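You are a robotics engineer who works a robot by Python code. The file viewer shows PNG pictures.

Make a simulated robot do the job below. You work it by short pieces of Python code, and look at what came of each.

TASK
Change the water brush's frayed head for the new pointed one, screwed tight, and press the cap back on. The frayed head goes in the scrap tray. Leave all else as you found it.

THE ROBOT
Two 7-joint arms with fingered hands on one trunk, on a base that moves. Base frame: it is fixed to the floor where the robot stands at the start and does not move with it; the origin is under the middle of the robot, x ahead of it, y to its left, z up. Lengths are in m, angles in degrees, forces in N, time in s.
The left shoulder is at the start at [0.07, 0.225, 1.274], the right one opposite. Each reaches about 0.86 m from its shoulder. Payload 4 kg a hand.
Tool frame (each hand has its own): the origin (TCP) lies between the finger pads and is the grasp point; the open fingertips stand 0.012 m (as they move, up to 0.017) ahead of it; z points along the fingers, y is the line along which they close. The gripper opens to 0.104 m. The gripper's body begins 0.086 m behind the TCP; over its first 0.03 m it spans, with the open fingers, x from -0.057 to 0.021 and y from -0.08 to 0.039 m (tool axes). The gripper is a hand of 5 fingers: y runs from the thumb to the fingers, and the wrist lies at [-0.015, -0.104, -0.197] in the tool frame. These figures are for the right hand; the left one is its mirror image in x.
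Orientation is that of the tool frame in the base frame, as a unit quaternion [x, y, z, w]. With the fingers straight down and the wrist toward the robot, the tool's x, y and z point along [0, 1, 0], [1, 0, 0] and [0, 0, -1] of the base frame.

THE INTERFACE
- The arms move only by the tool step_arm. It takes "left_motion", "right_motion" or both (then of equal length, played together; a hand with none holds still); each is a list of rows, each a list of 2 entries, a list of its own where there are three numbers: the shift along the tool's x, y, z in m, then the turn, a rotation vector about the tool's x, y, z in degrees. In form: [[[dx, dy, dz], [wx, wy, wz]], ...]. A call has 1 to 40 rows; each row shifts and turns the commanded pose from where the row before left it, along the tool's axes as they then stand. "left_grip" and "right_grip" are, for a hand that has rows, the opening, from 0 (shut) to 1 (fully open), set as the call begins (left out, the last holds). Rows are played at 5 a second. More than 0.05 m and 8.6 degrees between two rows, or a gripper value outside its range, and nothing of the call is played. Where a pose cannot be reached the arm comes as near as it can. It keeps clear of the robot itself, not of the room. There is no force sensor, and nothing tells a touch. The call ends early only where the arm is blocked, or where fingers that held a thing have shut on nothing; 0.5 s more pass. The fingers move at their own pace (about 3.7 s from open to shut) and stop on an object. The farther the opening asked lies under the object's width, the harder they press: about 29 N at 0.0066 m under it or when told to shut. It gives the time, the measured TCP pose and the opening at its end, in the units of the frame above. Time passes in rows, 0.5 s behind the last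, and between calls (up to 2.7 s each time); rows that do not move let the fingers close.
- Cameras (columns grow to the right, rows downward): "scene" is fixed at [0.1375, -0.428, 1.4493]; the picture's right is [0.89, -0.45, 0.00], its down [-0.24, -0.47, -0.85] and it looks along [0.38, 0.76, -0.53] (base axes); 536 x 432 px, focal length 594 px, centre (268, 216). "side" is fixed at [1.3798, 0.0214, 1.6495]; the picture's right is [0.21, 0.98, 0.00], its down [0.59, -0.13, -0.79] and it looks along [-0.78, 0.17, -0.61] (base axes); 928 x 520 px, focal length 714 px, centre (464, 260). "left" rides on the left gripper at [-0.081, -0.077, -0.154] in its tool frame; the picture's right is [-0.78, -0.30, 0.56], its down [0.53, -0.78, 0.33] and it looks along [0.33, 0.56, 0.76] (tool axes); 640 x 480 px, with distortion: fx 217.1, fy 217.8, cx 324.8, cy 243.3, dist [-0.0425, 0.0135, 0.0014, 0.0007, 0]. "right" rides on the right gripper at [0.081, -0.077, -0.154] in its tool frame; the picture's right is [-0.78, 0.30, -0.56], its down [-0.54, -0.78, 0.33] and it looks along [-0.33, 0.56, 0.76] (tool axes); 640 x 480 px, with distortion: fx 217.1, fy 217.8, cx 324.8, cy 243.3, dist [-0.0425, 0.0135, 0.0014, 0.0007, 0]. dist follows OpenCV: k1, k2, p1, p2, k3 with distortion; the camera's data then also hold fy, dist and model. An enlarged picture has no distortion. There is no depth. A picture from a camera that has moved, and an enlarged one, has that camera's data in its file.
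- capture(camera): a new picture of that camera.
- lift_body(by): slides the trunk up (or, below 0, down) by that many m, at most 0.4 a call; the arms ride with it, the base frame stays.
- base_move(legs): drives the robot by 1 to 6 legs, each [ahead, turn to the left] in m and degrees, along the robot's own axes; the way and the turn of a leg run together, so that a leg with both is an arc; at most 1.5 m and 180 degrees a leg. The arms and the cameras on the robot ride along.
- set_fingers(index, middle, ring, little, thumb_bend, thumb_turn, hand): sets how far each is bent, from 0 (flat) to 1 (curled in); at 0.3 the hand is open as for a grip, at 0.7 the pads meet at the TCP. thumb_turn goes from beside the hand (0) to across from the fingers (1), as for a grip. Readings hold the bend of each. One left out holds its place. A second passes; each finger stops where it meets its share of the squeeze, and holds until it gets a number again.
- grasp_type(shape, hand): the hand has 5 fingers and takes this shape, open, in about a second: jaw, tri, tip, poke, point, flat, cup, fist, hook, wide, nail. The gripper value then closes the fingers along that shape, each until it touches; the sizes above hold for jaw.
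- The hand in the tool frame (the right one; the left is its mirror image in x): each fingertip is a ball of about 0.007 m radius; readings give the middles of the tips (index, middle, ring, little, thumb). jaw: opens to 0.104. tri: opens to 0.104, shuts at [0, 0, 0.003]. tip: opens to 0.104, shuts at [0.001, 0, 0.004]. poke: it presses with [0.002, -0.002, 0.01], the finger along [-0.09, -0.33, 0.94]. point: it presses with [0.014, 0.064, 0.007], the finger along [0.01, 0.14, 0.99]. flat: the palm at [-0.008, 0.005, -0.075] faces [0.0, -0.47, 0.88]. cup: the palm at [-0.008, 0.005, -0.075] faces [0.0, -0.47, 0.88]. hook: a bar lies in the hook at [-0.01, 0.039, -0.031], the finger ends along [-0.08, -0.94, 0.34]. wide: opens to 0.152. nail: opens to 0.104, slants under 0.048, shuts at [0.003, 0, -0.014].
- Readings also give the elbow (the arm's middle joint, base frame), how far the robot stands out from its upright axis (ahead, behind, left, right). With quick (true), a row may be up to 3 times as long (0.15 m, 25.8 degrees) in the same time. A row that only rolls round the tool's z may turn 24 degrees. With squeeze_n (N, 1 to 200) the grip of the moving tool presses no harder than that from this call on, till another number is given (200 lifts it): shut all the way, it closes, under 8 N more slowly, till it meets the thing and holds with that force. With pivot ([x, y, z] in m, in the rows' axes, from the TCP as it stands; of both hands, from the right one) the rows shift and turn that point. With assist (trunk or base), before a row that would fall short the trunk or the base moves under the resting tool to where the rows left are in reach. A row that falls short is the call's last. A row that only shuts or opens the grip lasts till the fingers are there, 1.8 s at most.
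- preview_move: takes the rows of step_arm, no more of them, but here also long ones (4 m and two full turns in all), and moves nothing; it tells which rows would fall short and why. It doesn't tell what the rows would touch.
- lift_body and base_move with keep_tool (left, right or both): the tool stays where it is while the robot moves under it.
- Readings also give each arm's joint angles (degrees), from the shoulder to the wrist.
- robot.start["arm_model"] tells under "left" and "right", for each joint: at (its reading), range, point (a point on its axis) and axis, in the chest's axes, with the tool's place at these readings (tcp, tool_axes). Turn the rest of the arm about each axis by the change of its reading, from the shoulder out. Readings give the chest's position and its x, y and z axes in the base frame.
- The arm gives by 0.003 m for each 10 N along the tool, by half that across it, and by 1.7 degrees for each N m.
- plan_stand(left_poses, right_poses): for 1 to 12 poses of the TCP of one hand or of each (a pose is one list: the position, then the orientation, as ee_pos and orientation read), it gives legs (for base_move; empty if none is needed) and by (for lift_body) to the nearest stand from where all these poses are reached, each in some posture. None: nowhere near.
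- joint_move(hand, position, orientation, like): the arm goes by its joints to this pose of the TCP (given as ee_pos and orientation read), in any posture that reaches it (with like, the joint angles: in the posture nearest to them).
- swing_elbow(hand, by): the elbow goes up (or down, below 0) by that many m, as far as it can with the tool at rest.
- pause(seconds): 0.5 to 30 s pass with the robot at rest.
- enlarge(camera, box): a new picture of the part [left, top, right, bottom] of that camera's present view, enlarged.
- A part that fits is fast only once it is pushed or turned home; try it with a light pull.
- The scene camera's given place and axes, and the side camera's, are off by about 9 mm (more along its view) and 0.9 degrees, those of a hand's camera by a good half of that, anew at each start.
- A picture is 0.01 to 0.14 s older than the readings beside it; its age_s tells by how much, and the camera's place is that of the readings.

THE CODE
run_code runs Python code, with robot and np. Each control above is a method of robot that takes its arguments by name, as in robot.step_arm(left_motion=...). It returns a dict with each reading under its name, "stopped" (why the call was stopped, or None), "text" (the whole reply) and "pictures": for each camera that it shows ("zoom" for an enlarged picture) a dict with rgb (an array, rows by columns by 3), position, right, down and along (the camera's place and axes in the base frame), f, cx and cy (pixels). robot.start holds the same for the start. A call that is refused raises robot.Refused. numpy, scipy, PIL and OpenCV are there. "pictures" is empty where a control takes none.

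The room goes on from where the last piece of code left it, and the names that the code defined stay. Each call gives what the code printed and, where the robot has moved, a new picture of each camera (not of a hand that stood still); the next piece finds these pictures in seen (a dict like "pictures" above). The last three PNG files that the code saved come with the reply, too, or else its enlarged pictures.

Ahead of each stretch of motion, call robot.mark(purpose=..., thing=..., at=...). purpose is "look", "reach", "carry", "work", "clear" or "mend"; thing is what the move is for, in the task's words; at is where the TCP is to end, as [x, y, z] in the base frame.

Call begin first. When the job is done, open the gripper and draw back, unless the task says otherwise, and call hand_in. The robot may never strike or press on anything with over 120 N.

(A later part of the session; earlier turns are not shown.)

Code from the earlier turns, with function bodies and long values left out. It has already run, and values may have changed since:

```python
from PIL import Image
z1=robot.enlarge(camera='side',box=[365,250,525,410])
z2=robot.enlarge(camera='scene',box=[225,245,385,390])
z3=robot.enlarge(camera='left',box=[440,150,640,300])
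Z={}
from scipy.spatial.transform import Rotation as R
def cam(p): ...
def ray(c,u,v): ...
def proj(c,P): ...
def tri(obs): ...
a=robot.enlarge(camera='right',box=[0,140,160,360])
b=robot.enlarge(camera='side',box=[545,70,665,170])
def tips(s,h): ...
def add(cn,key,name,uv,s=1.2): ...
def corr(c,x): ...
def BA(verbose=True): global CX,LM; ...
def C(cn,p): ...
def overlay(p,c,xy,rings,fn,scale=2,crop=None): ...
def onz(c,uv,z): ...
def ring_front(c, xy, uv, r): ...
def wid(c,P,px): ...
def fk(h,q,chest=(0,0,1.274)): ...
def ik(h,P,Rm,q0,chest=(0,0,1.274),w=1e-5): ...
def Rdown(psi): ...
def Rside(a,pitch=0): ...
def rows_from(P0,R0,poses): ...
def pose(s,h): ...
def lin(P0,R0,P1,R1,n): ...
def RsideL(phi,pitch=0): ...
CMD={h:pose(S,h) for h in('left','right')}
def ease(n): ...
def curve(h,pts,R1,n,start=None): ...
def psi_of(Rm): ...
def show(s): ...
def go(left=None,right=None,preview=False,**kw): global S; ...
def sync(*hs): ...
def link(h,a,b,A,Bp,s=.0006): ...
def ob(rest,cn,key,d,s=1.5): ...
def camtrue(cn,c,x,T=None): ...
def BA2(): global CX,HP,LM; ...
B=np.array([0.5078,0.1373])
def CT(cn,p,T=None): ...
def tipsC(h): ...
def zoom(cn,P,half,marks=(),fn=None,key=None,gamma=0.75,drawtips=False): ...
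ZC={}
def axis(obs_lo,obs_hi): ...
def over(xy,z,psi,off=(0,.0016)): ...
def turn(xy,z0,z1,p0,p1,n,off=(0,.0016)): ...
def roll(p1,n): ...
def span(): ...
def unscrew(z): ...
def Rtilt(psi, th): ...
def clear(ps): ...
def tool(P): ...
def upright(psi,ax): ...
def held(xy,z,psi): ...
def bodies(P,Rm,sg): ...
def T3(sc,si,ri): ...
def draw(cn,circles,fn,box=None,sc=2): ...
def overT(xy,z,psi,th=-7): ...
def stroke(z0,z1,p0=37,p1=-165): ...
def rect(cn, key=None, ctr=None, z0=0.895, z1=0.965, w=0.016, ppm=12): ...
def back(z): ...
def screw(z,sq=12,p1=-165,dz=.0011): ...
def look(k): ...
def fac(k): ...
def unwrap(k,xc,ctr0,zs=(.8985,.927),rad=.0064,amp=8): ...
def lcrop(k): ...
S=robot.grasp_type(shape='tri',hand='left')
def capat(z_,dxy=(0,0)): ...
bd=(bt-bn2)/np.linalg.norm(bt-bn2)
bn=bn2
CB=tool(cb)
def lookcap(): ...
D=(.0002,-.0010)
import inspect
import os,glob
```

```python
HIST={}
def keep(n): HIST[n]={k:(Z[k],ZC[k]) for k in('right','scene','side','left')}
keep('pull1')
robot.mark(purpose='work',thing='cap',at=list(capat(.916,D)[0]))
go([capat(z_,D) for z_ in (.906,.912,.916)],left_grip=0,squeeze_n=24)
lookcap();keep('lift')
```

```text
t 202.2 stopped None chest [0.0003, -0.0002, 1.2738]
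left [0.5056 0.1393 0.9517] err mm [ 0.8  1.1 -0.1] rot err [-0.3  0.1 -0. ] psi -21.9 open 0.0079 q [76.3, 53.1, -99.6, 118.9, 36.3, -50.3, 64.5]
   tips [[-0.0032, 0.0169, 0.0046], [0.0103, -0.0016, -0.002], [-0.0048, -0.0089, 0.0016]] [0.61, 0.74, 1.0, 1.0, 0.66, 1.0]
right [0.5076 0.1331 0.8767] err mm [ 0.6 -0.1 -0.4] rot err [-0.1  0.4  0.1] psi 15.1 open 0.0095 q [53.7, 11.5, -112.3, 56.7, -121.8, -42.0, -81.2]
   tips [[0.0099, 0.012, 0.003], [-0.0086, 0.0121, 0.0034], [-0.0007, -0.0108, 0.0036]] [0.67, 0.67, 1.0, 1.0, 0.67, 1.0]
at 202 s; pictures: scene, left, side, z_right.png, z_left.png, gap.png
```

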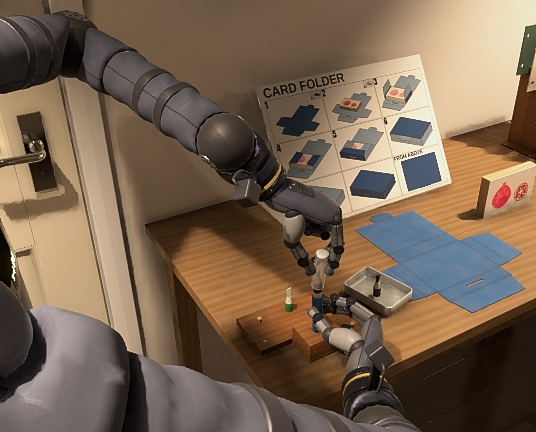

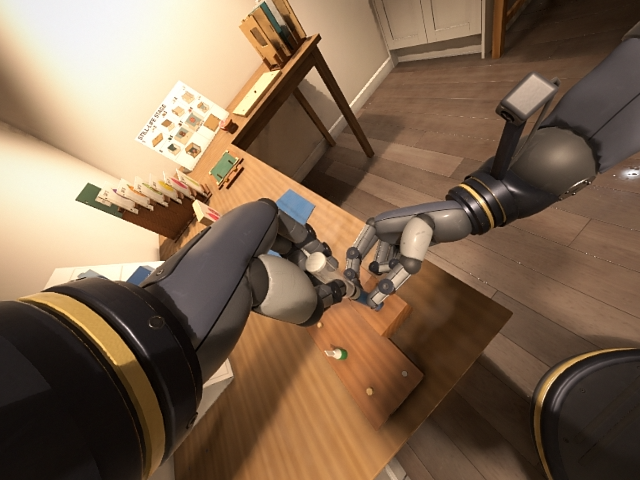

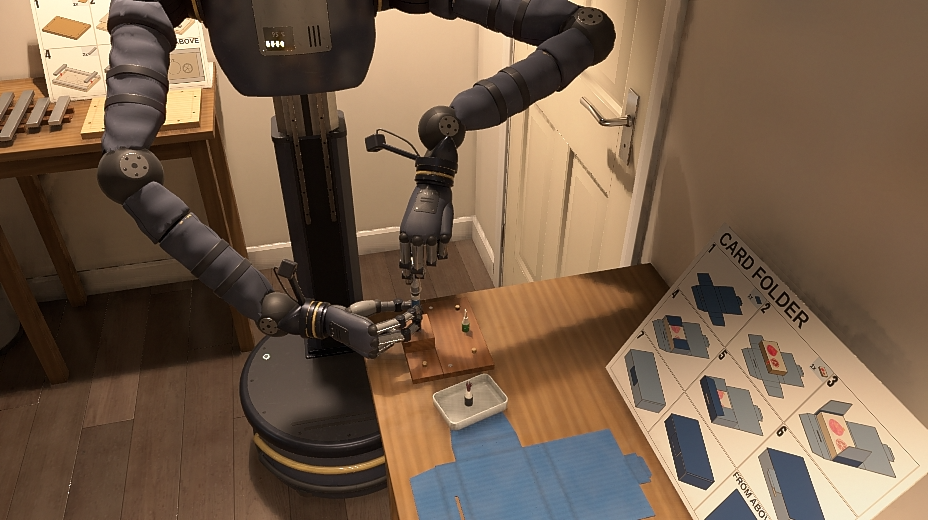

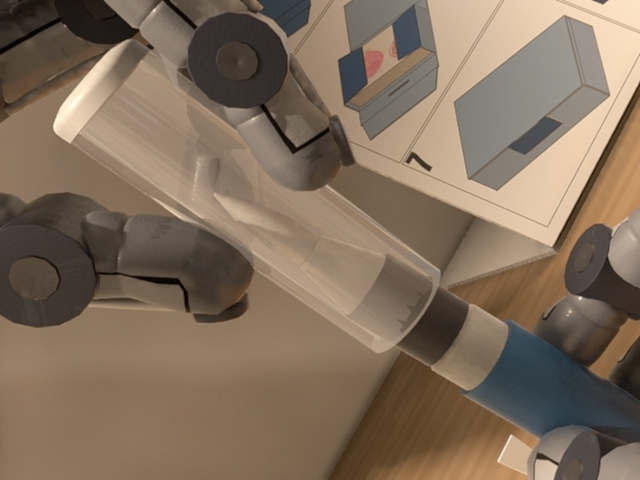

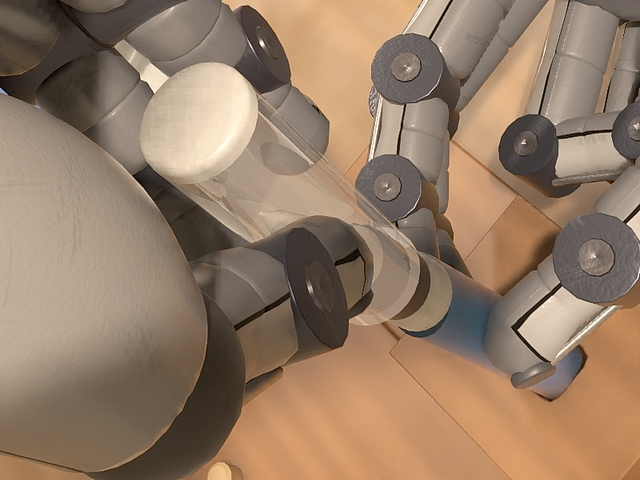

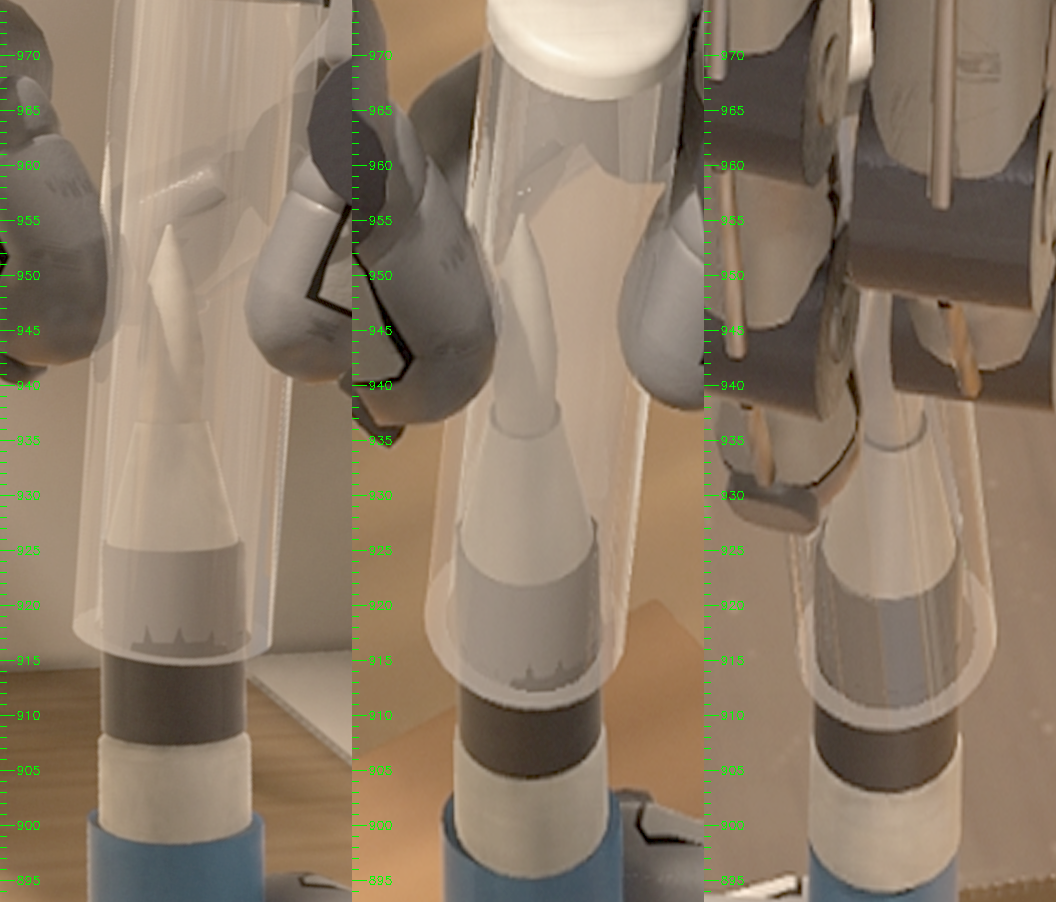

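```python
robot.mark(purpose='mend',thing='cap',at=list(CMD['left'][0]))
S=robot.set_fingers(index=.70,middle=.685,thumb_bend=.675,hand='left');show(S)
def lookcap(z1=.985):
    zoom('scene',np.r_[B,.94],.05,gamma=.7);zoom('side',np.r_[B,.925],.045,gamma=.6);zoom('right',np.r_[B,.938],.042,gamma=.7);zoom('left',np.r_[B,.935],.04,gamma=.7)
    Image.fromarray(np.hstack([rect(k,k,ctr=(.5059,.1383),z0=.893,z1=z1,w=.016,ppm=11) for k in('right','scene','side')])).save('gap.png')
lookcap();keep('fix')
```

```text
t 203.5 stopped None chest [0.0001, -0.0001, 1.2738]
left [0.5058 0.1396 0.9516] err mm [ 1.   1.4 -0.2] rot err [-0.2  0.2 -0. ] psi -21.9 open 0.0131 q [76.3, 53.1, -99.6, 118.9, 36.2, -50.4, 64.5]
   tips [[-0.0068, 0.0123, 0.0057], [0.0113, 0.0088, 0.005], [0.0041, -0.0144, 0.0029]] [0.63, 0.68, 1.0, 1.0, 0.67, 1.0]
right [0.5073 0.1328 0.8767] err mm [ 0.3 -0.4 -0.4] rot err [-0.1  0.4  0.1] psi 15.1 open 0.0095 q [53.7, 11.5, -112.3, 56.8, -121.8, -42.0, -81.2]
   tips [[0.0099, 0.012, 0.003], [-0.0086, 0.0121, 0.0034], [-0.0007, -0.0108, 0.0036]] [0.67, 0.67, 1.0, 1.0, 0.67, 1.0]
at 203 s; pictures: scene, left, side, z_right.png, z_left.png, gap.png
```

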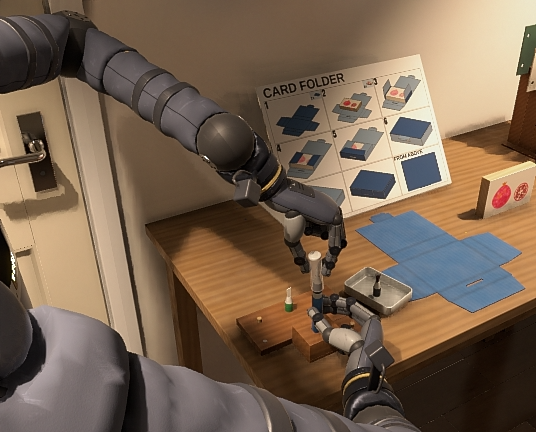

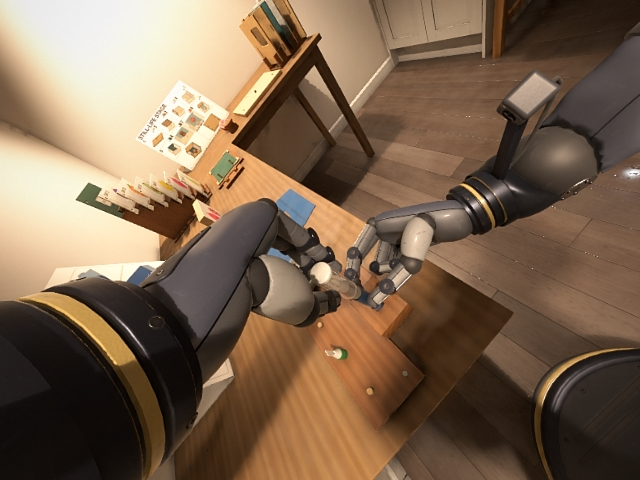

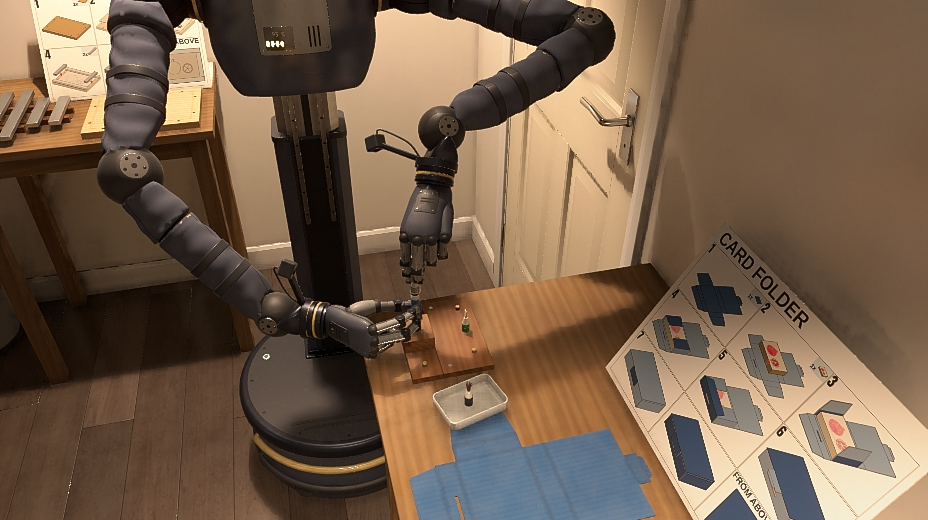

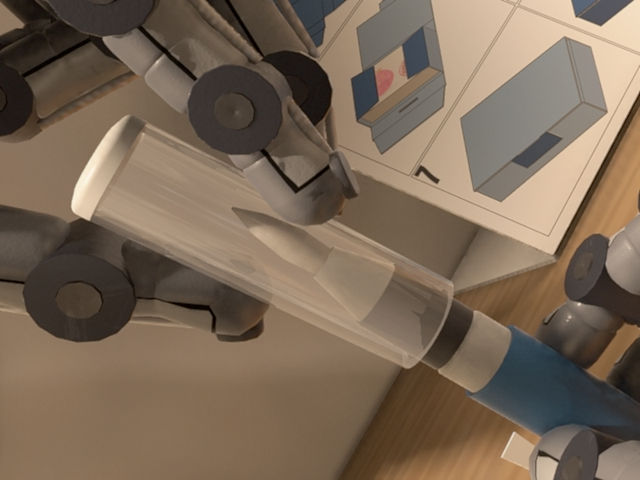

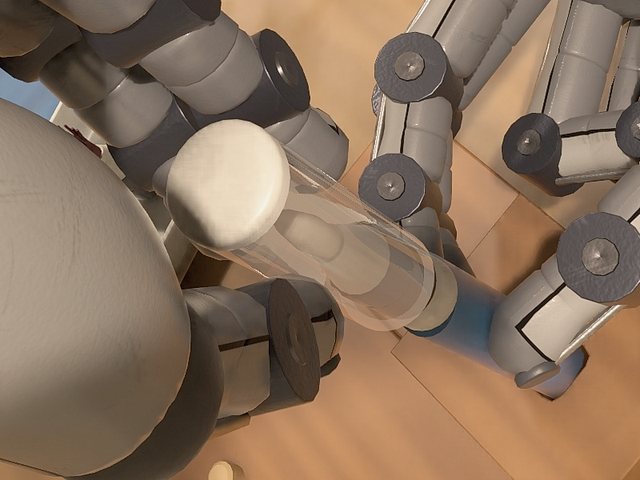

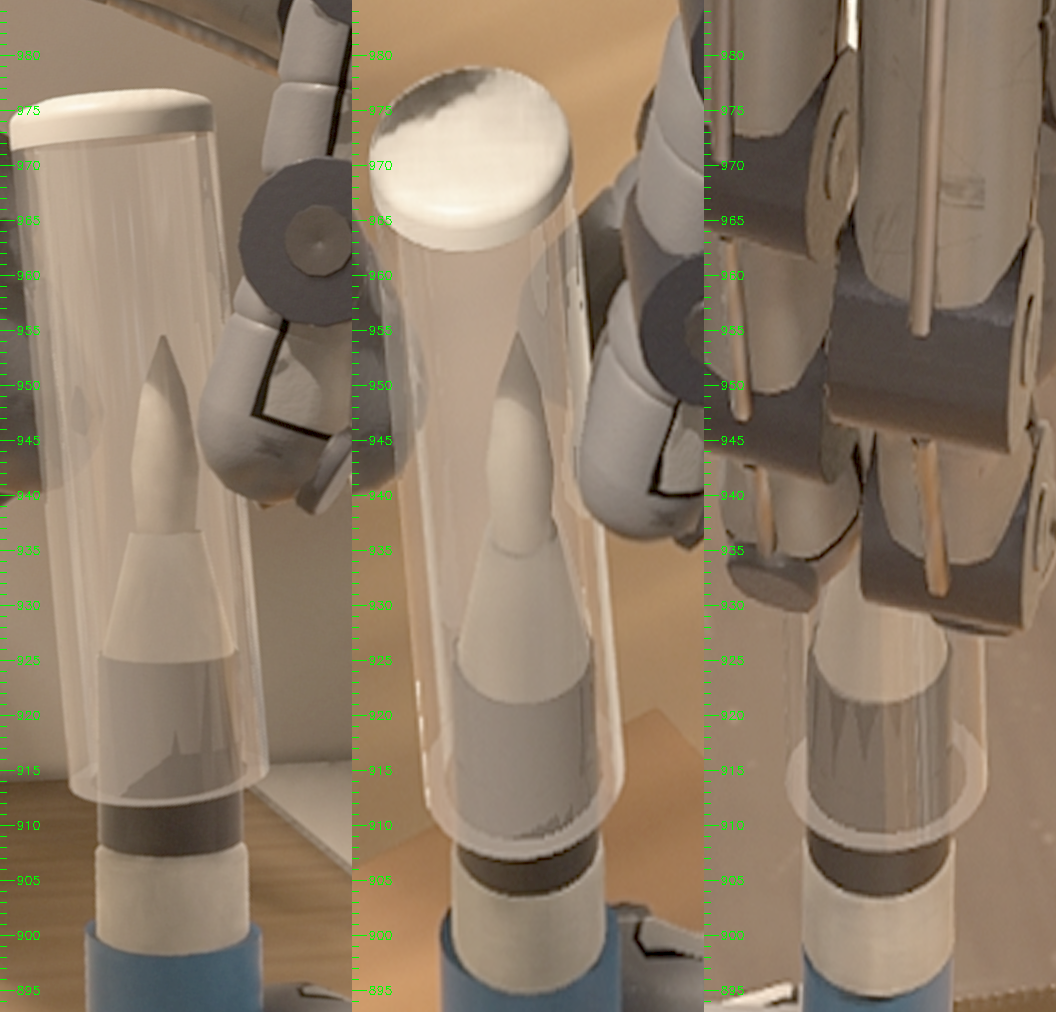

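```python
Pc,Rc=CMD['left']
z0_=.9143
M0=np.array([.5058,.1381,.900])+bd*(z0_-.9)+[.00005,.0007,0]
CB2=Rc.T@(M0-Pc);RC2=R.from_rotvec([0,np.radians(4.1),0]).as_matrix()@Rc
def capat2(z_,d=(0,0),f=1):
    Rm=R.from_rotvec([0,np.radians(4.1)*f,0]).as_matrix()@Rc
    return M0-np.array([.00005,.0007,0])*f+bd*(z_-z0_)+np.r_[d,0]-Rm@CB2,Rm
ps=[capat2(.9135,f=.5),capat2(.9115),capat2(.909),capat2(.9065),capat2(.904)]
print(CB2,[p_[0].round(4) for p_ in ps])
robot.mark(purpose='work',thing='cap',at=list(ps[-1][0]))
go(ps)
lookcap(.975);keep('seat2')
```

```text
[ 0.00245471 -0.00199979  0.03737753] [array([0.5061, 0.1379, 0.951 ]), array([0.5075, 0.1375, 0.949 ]), array([0.5075, 0.1374, 0.9465]), array([0.5075, 0.1374, 0.944 ]), array([0.5075, 0.1374, 0.9415])]
t 205.0 stopped None chest [0.0001, -0.0004, 1.2737]
left [0.5073 0.138  0.9413] err mm [-0.2  0.6 -0.2] rot err [0.  0.2 0.1] psi -21.7 open 0.0141 q [77.0, 51.2, -100.1, 115.3, 42.7, -49.8, 61.2]
   tips [[-0.0096, 0.0085, 0.0061], [0.0113, 0.0088, 0.005], [0.0013, -0.0182, 0.0047]] [0.63, 0.68, 1.0, 1.0, 0.7, 1.0]
right [0.5073 0.1323 0.8764] err mm [ 0.3 -0.9 -0.7] rot err [-0.1  0.2  0.2] psi 15.2 open 0.0099 q [53.7, 11.6, -112.3, 56.8, -121.8, -42.1, -81.2]
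   tips [[0.01, 0.0107, 0.0031], [-0.0086, 0.0121, 0.0034], [0.0001, -0.012, 0.0034]] [0.68, 0.67, 1.0, 1.0, 0.67, 1.0]
at 205 s; pictures: scene, left, side, z_right.png, z_left.png, gap.png
```

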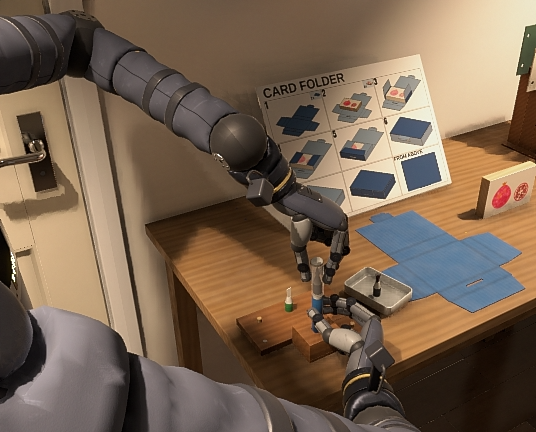

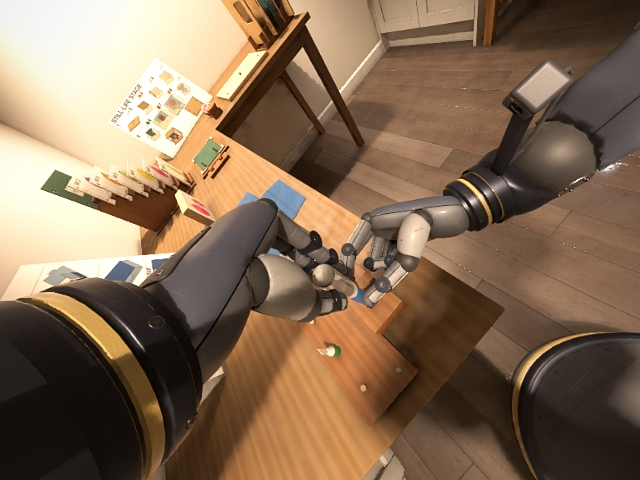

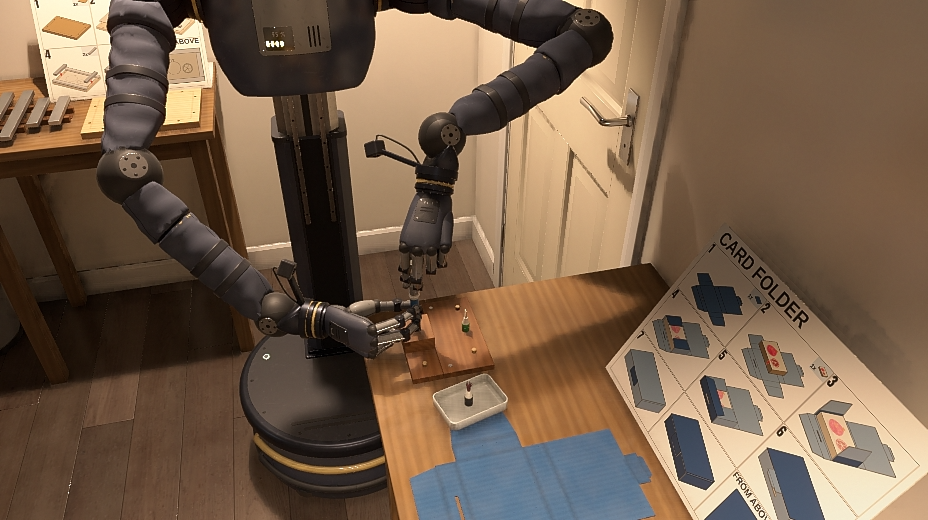

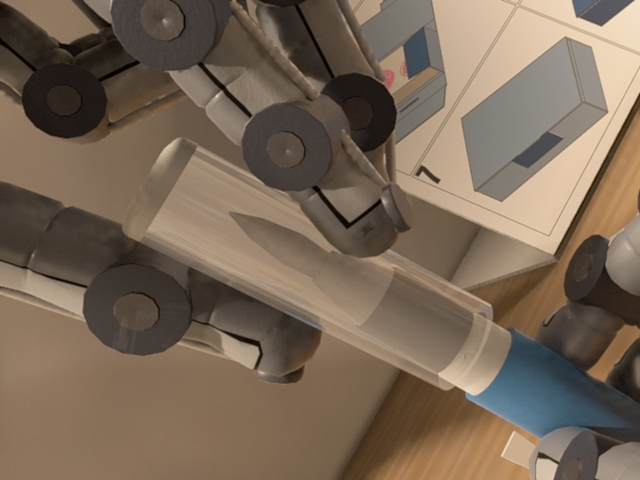

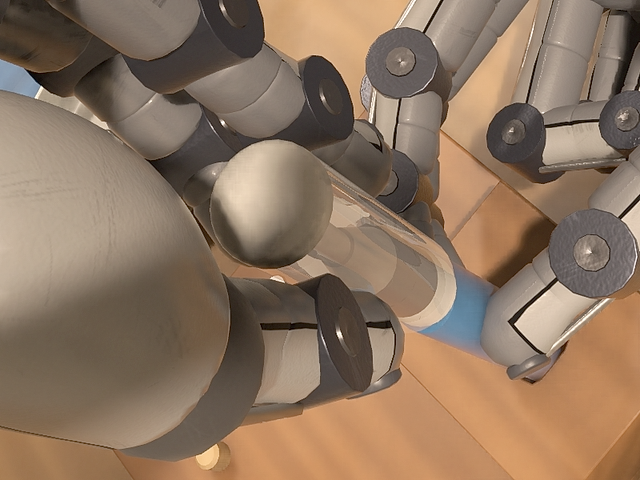

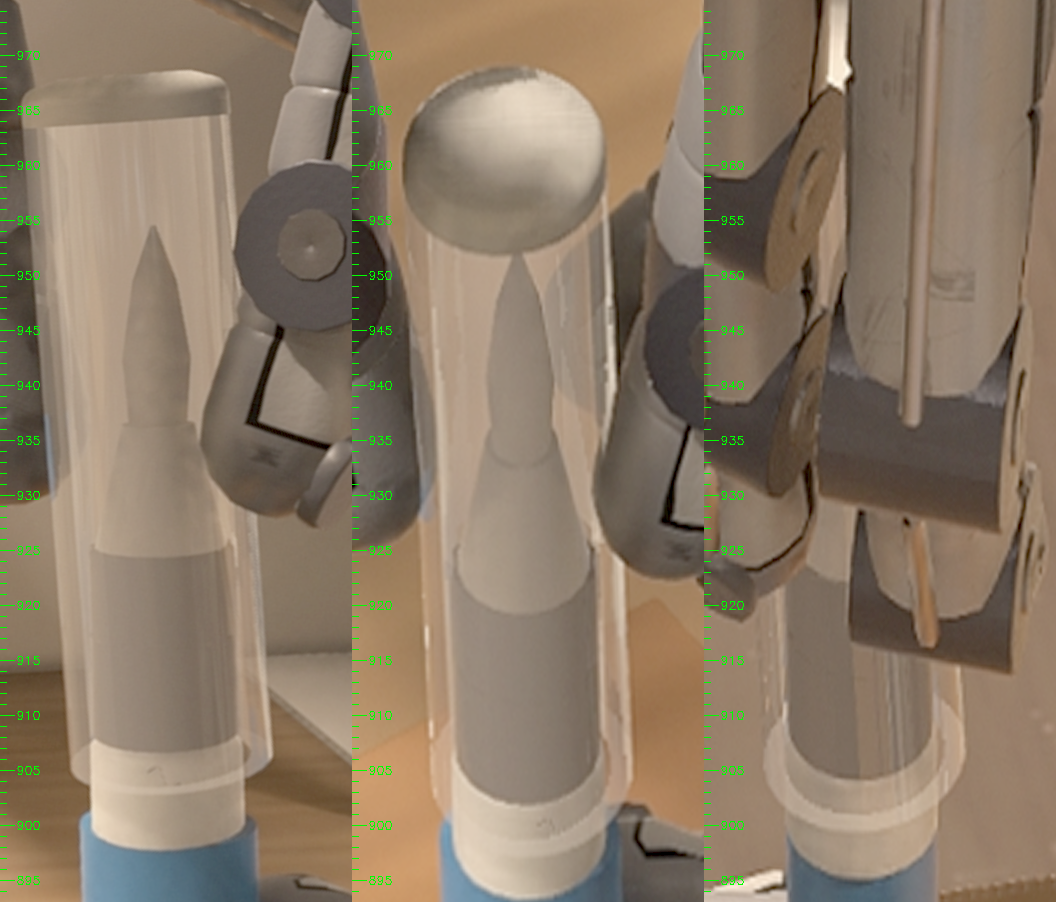

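```python
RP=Rdown(-22)
POKE=np.array([-.002,-.002,.010])
top=np.array([.5055,.1388,.982])
P1=top-RP@POKE
ps=[CMD['left']]*3+curve('left',[np.r_[CMD['left'][0][:2]-[.001,0],.97],P1],RP,6)
print(P1,RP)
robot.mark(purpose='mend',thing='cap',at=list(P1))
go(ps,left_grip=.33)
lookcap(.985);keep('free')
```

```text
[0.50810358 0.13990515 0.992     ] [[ 0.37460659  0.92718385  0.        ]
 [ 0.92718385 -0.37460659  0.        ]
 [ 0.          0.         -1.        ]]
t 208.1 stopped None chest [0.0, -0.0002, 1.2733]
left [0.5082 0.1406 0.9925] err mm [0.1 0.7 0.5] rot err [-0.4  0.2  0.2] psi -21.8 open 0.0341 q [84.1, 51.6, -99.3, 119.3, 48.2, -56.7, 59.6]
   tips [[-0.0091, 0.0238, 0.0036], [0.0094, 0.0238, 0.0042], [-0.0001, -0.0256, 0.003]] [0.56, 0.57, 0.95, 0.96, 0.57, 1.0]
right [0.5072 0.133  0.8776] err mm [ 0.2 -0.2  0.5] rot err [-0.1  0.2  0.2] psi 15.2 open 0.0099 q [53.8, 11.6, -112.2, 56.9, -121.8, -41.9, -81.3]
   tips [[0.01, 0.0107, 0.0031], [-0.0086, 0.0121, 0.0034], [0.0001, -0.012, 0.0034]] [0.68, 0.67, 1.0, 1.0, 0.67, 1.0]
at 208 s; pictures: scene, left, side, z_right.png, z_left.png, gap.png
```

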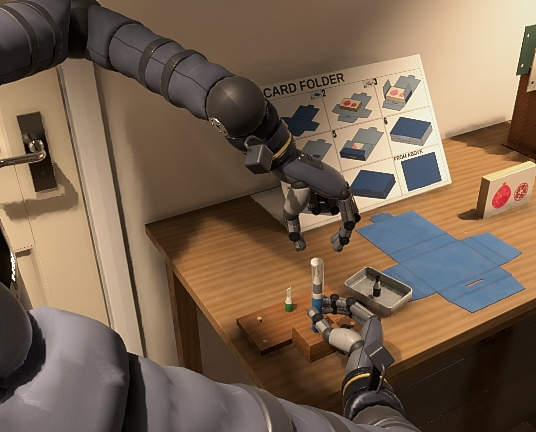

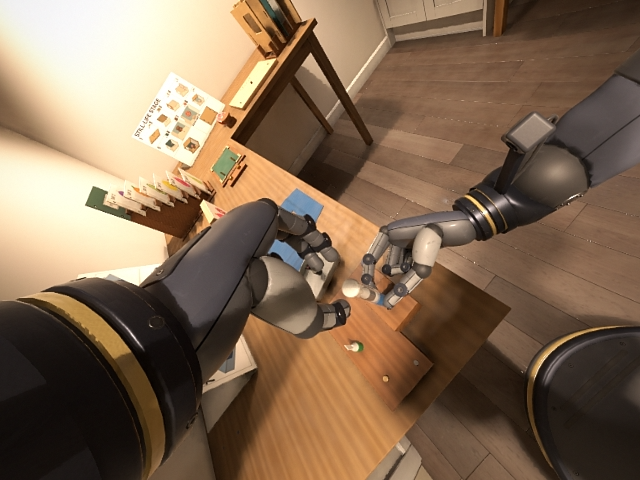

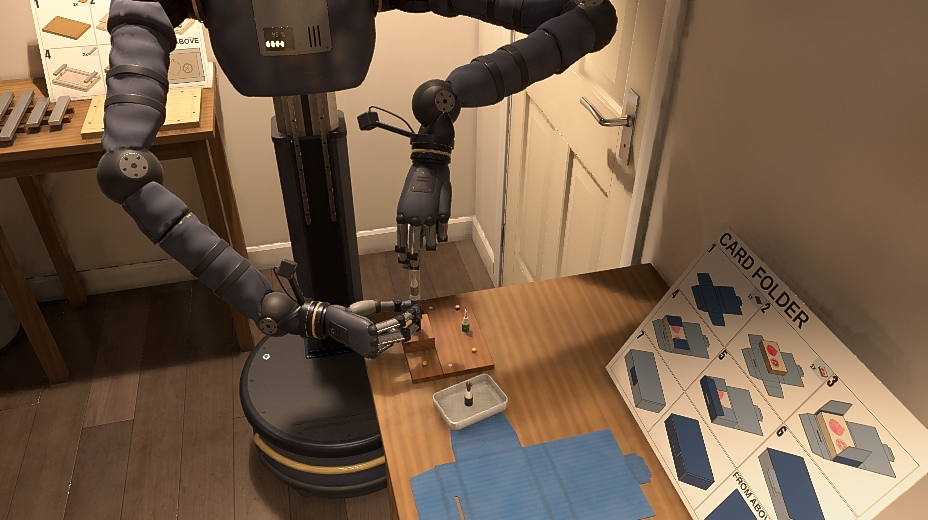

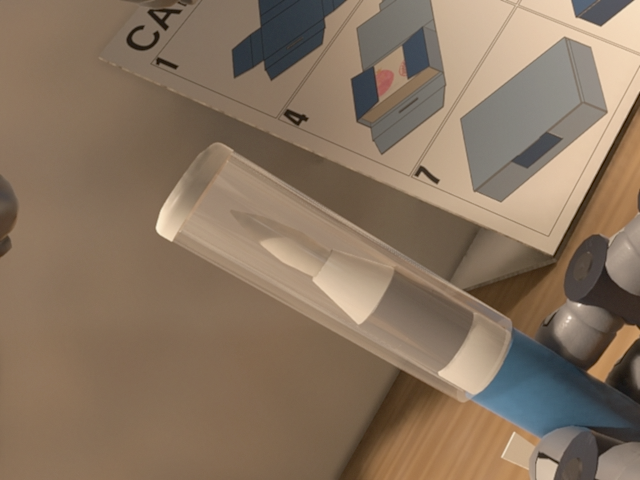

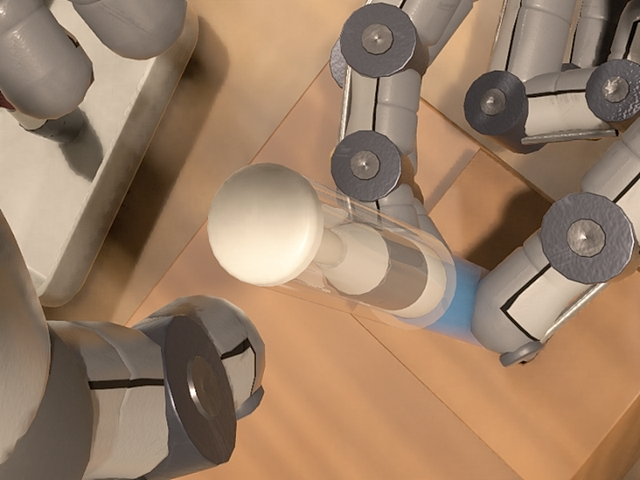

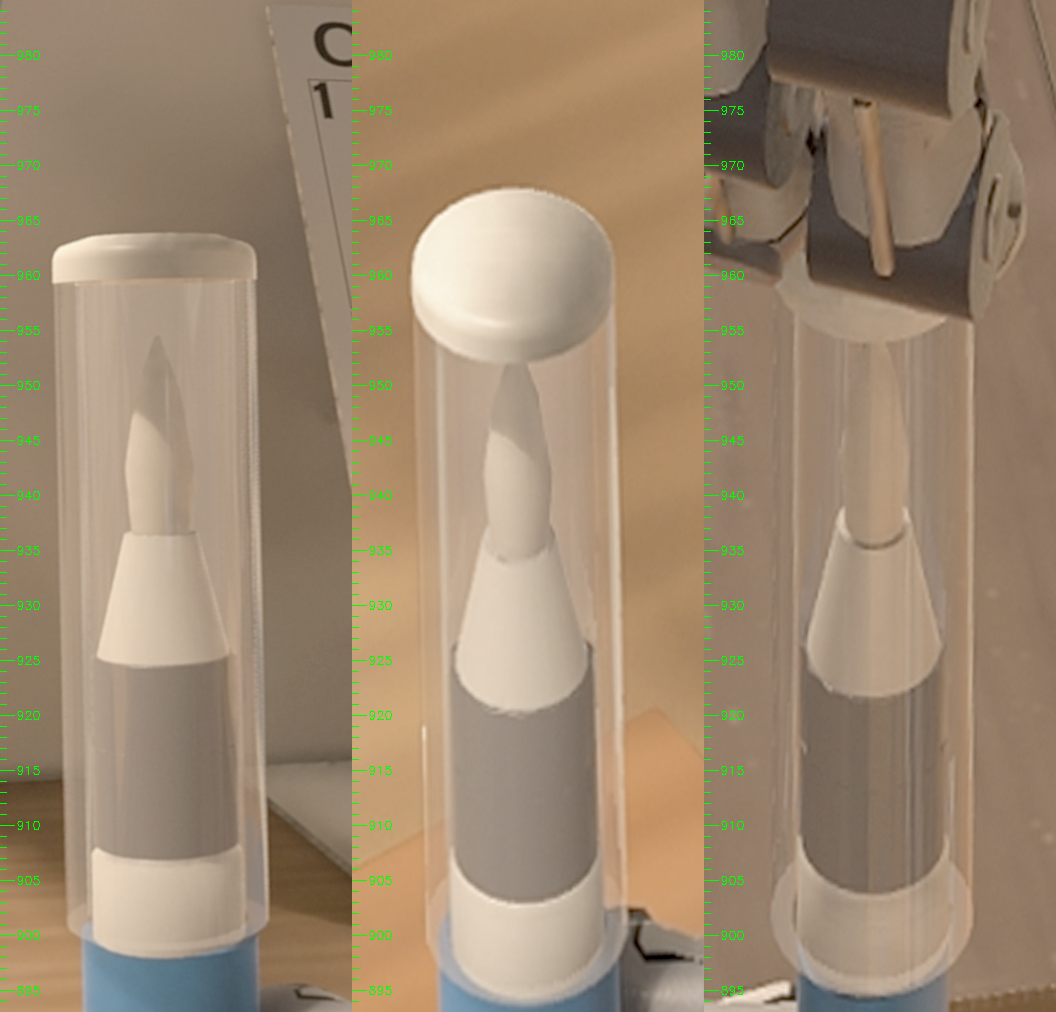

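```python
robot.mark(purpose='reach',thing='cap',at=list(CMD['left'][0]))
S=robot.grasp_type(shape='poke',hand='left');show(S)
print(S['left_fingertips'])
def looktop(zc=.96):
    zoom('scene',np.r_[B,.95],.06,gamma=.7);zoom('side',np.r_[B,.95],.06,gamma=.6);zoom('right',np.r_[B,.95],.055,gamma=.7);zoom('left',np.r_[B,zc],.04,gamma=.7)
    Image.fromarray(np.hstack([rect(k,k,ctr=(.5059,.1383),z0=.893,z1=1.005,w=.02,ppm=9) for k in('right','scene','side')])).save('gap.png')
looktop()
```

```text
t 209.7 stopped None chest [0.0, -0.0001, 1.2733]
left [0.508  0.1407 0.9922] err mm [-0.1  0.8  0.2] rot err [-0.4  0.2  0.2] psi -21.8 open 0.0001 q [84.1, 51.6, -99.4, 119.3, 48.2, -56.7, 59.6]
   tips [[-0.002, 0.0032, 0.0041], [0.009, -0.0032, -0.0457], [-0.0118, 0.0008, -0.0391]] [0.7, 0.92, 0.91, 0.91, 1.0, 0.92]
right [0.5071 0.133  0.8776] err mm [ 0.1 -0.2  0.5] rot err [-0.1  0.4  0.1] psi 15.1 open 0.0099 q [53.8, 11.6, -112.2, 57.0, -121.8, -41.9, -81.3]
   tips [[0.01, 0.0107, 0.0031], [-0.0086, 0.0121, 0.0034], [0.0001, -0.012, 0.0034]] [0.68, 0.67, 1.0, 1.0, 0.67, 1.0]
[[-0.002, 0.0032, 0.0041], [0.009, -0.0032, -0.0457], [0.0247, -0.0072, -0.0492], [0.0383, -0.0085, -0.0553], [-0.0118, 0.0008, -0.0391]]
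at 210 s; pictures: scene, left, side, z_right.png, z_left.png, gap.png
```

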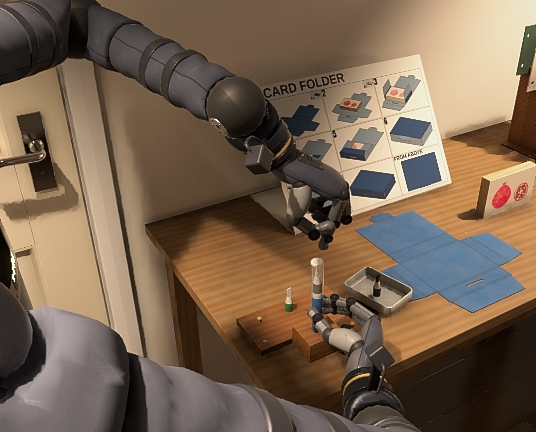

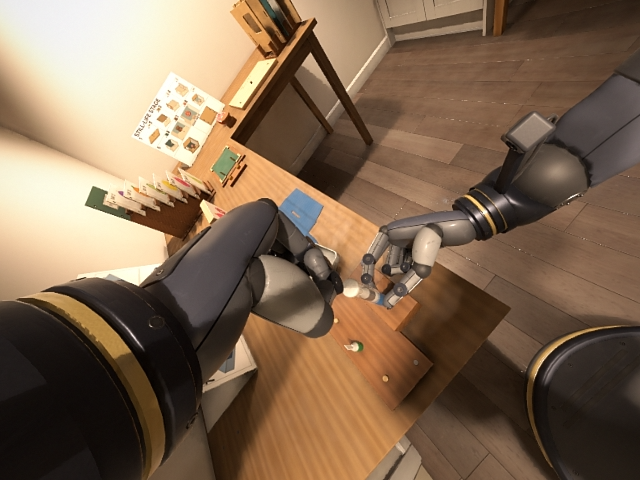

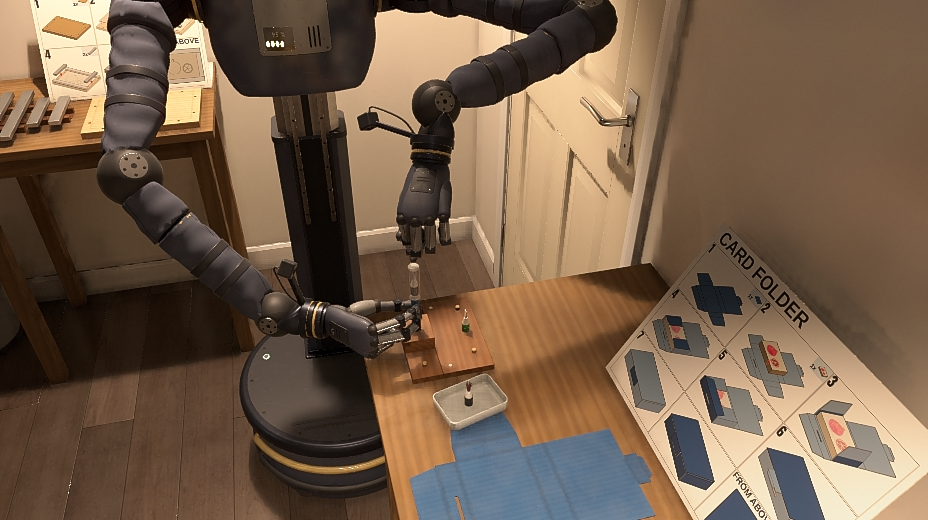

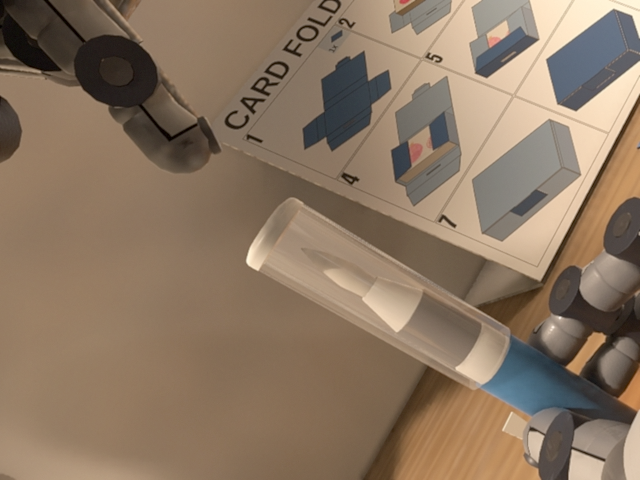

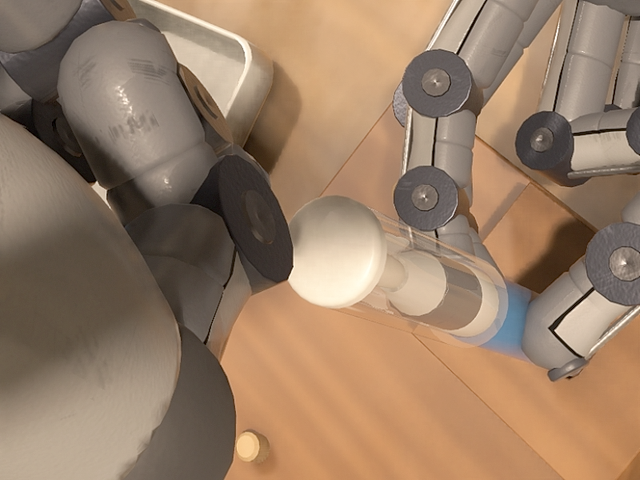

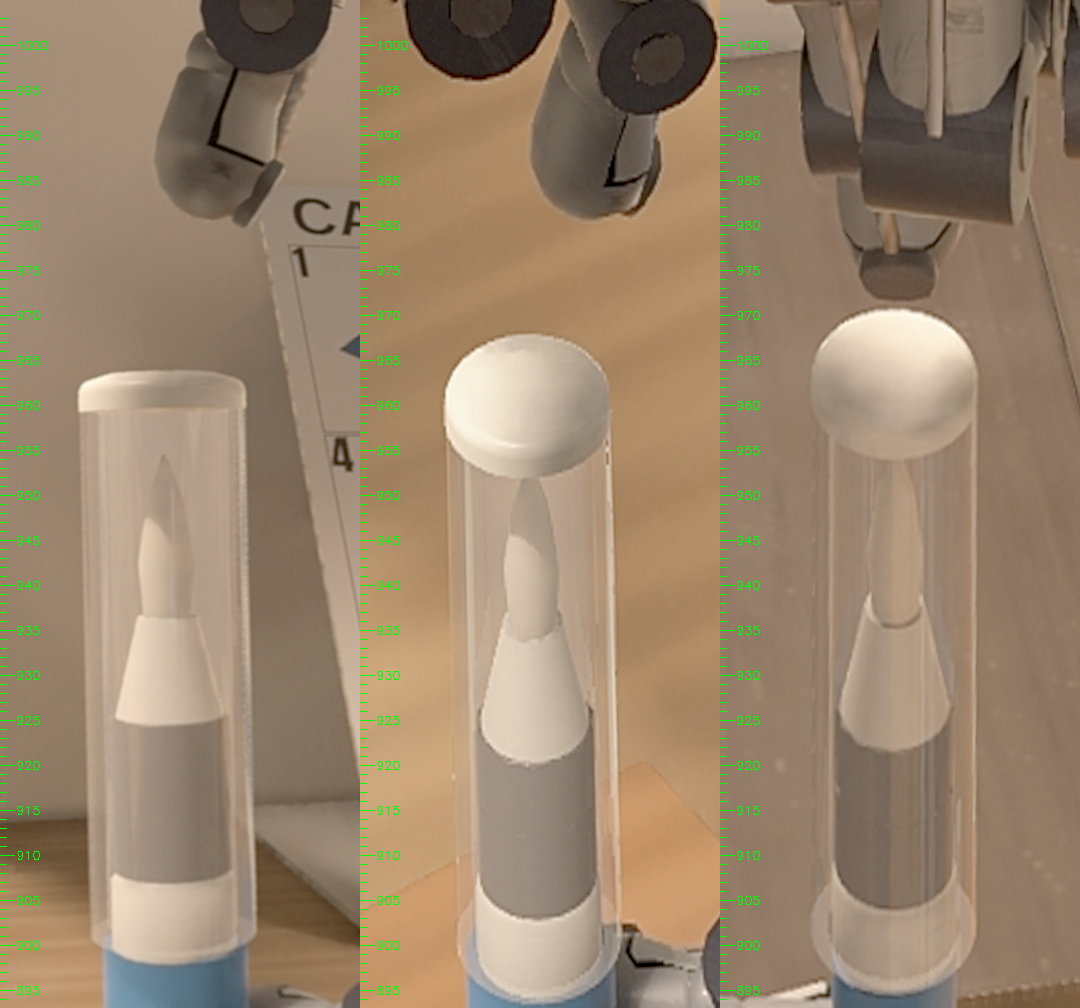

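```python
xy=CMD['left'][0][:2]+[-.0069,.0006]
p0=CMD['left'][0]
ps=[(np.r_[p0[:2]*.55+xy*.45,.989],RP),(np.r_[p0[:2]*.1+xy*.9,.984],RP)]+[(np.r_[xy,z_],RP) for z_ in(.979,.975,.9715,.9685,.966)]
robot.mark(purpose='work',thing='cap',at=list(ps[-1][0]))
go(ps)
looktop();keep('poke1')
```

```text
t 211.4 stopped None chest [-0.0003, -0.0006, 1.2731]
left [0.5022 0.1406 0.9713] err mm [1.  0.1 5.3] rot err [-0.7 -0.4  0.2] psi -21.8 open 0.0001 q [80.9, 51.9, -99.8, 119.5, 43.8, -55.4, 61.4]
   tips [[-0.0023, -0.0029, 0.0016], [0.0089, -0.0034, -0.0468], [-0.0057, -0.0041, -0.0411]] [0.72, 0.93, 0.95, 0.96, 1.0, 1.0]
right [0.5068 0.1325 0.8777] err mm [-0.2 -0.7  0.6] rot err [-0.1  0.2  0.2] psi 15.2 open 0.0099 q [53.8, 11.5, -112.3, 56.8, -121.8, -42.0, -81.2]
   tips [[0.01, 0.0107, 0.0031], [-0.0086, 0.0121, 0.0034], [0.0001, -0.012, 0.0034]] [0.68, 0.67, 1.0, 1.0, 0.67, 1.0]
at 211 s; pictures: scene, left, side, z_right.png, z_left.png, gap.png
```

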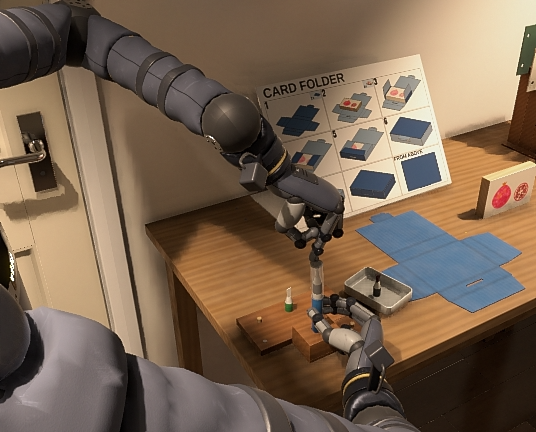

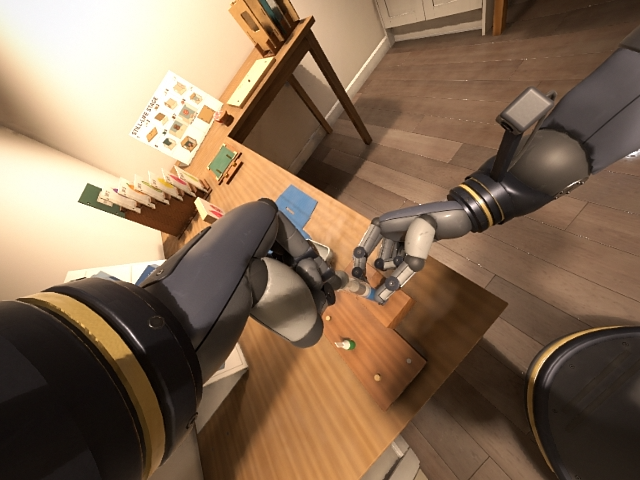

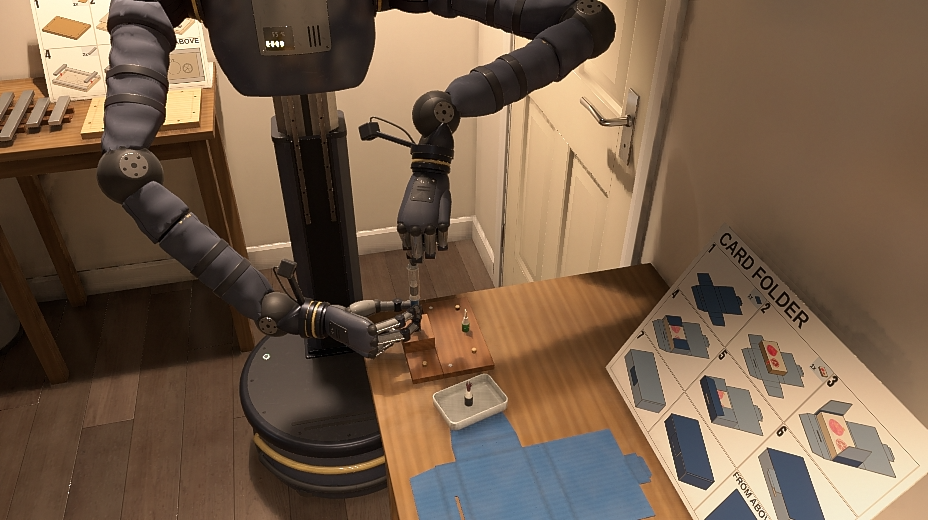

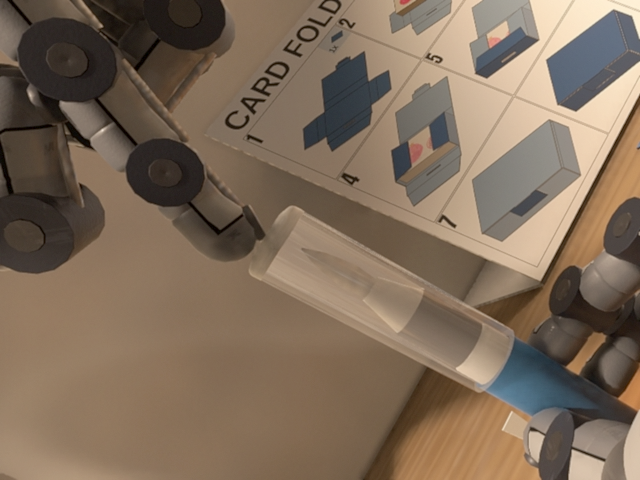

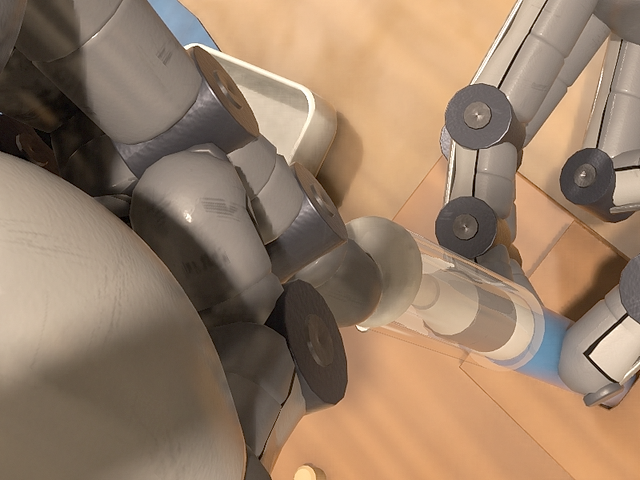

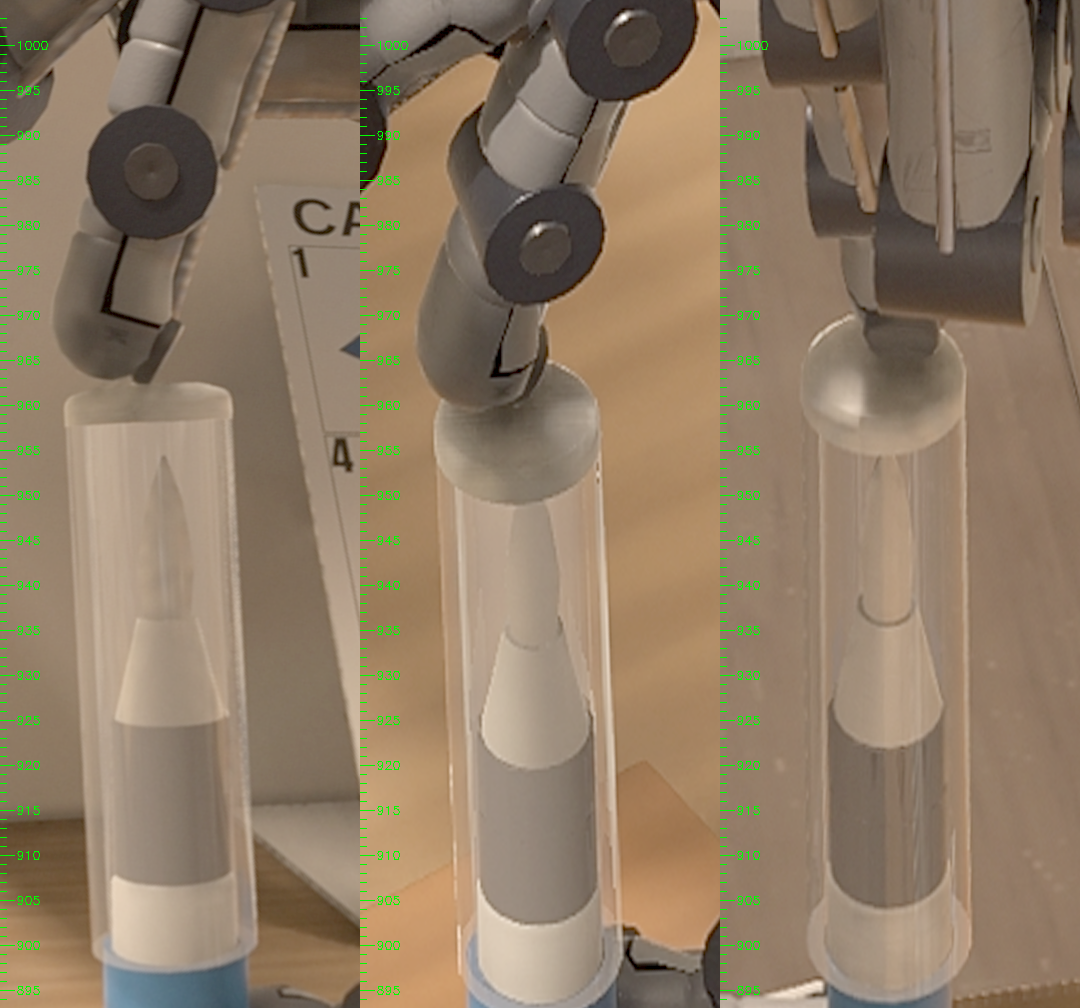

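```python
for k in('scene1','side1','sceneL','sideL','sceneR','sideR'):
    print(k,Z[k]['f'],Z[k]['rgb'].shape)
def rect2(p,cn,**kw):
    Z['tmp']=p;ZC['tmp']=CT(cn,p);return rect(cn,'tmp',**kw)
kw=dict(z0=.885,z1=.975,w=.016,ppm=10)
for cn in('scene','side'):
    ims=[rect2(Z[cn+'1'],cn,ctr=B,**kw)]
    for p_ in (z1,z2,z3,a,b):
        q=p_['pictures']['zoom']
        if np.linalg.norm(np.array(q['position'])-Z[cn]['position'])<.01: print(cn,q['f'],q['cx'],q['cy'])
    ims+=[rect2(HIST[n][cn][0],cn,ctr=(.5055,.1378),**kw) for n in('free','poke1')]
    Image.fromarray(np.hstack(ims)).save(f'cmp_{cn}.png')
zoom('right',np.r_[.5055,.1378,.903],.015,gamma=.6,fn='mouth.png',key='tmp')
```

```text
scene1 2848.6 (432, 536, 3)
side1 4127.3 (520, 928, 3)
sceneL 2891.7 (432, 536, 3)
sideL 3714.6 (520, 928, 3)
sceneR 3204.7 (432, 536, 3)
sideR 3714.6 (520, 928, 3)
scene 1768.1 157.8 -86.4
side 2321.6 525.8 32.5
side 3714.6 -269.2 988.0
at 211 s; pictures: cmp_scene.png, cmp_side.png, mouth.png
```

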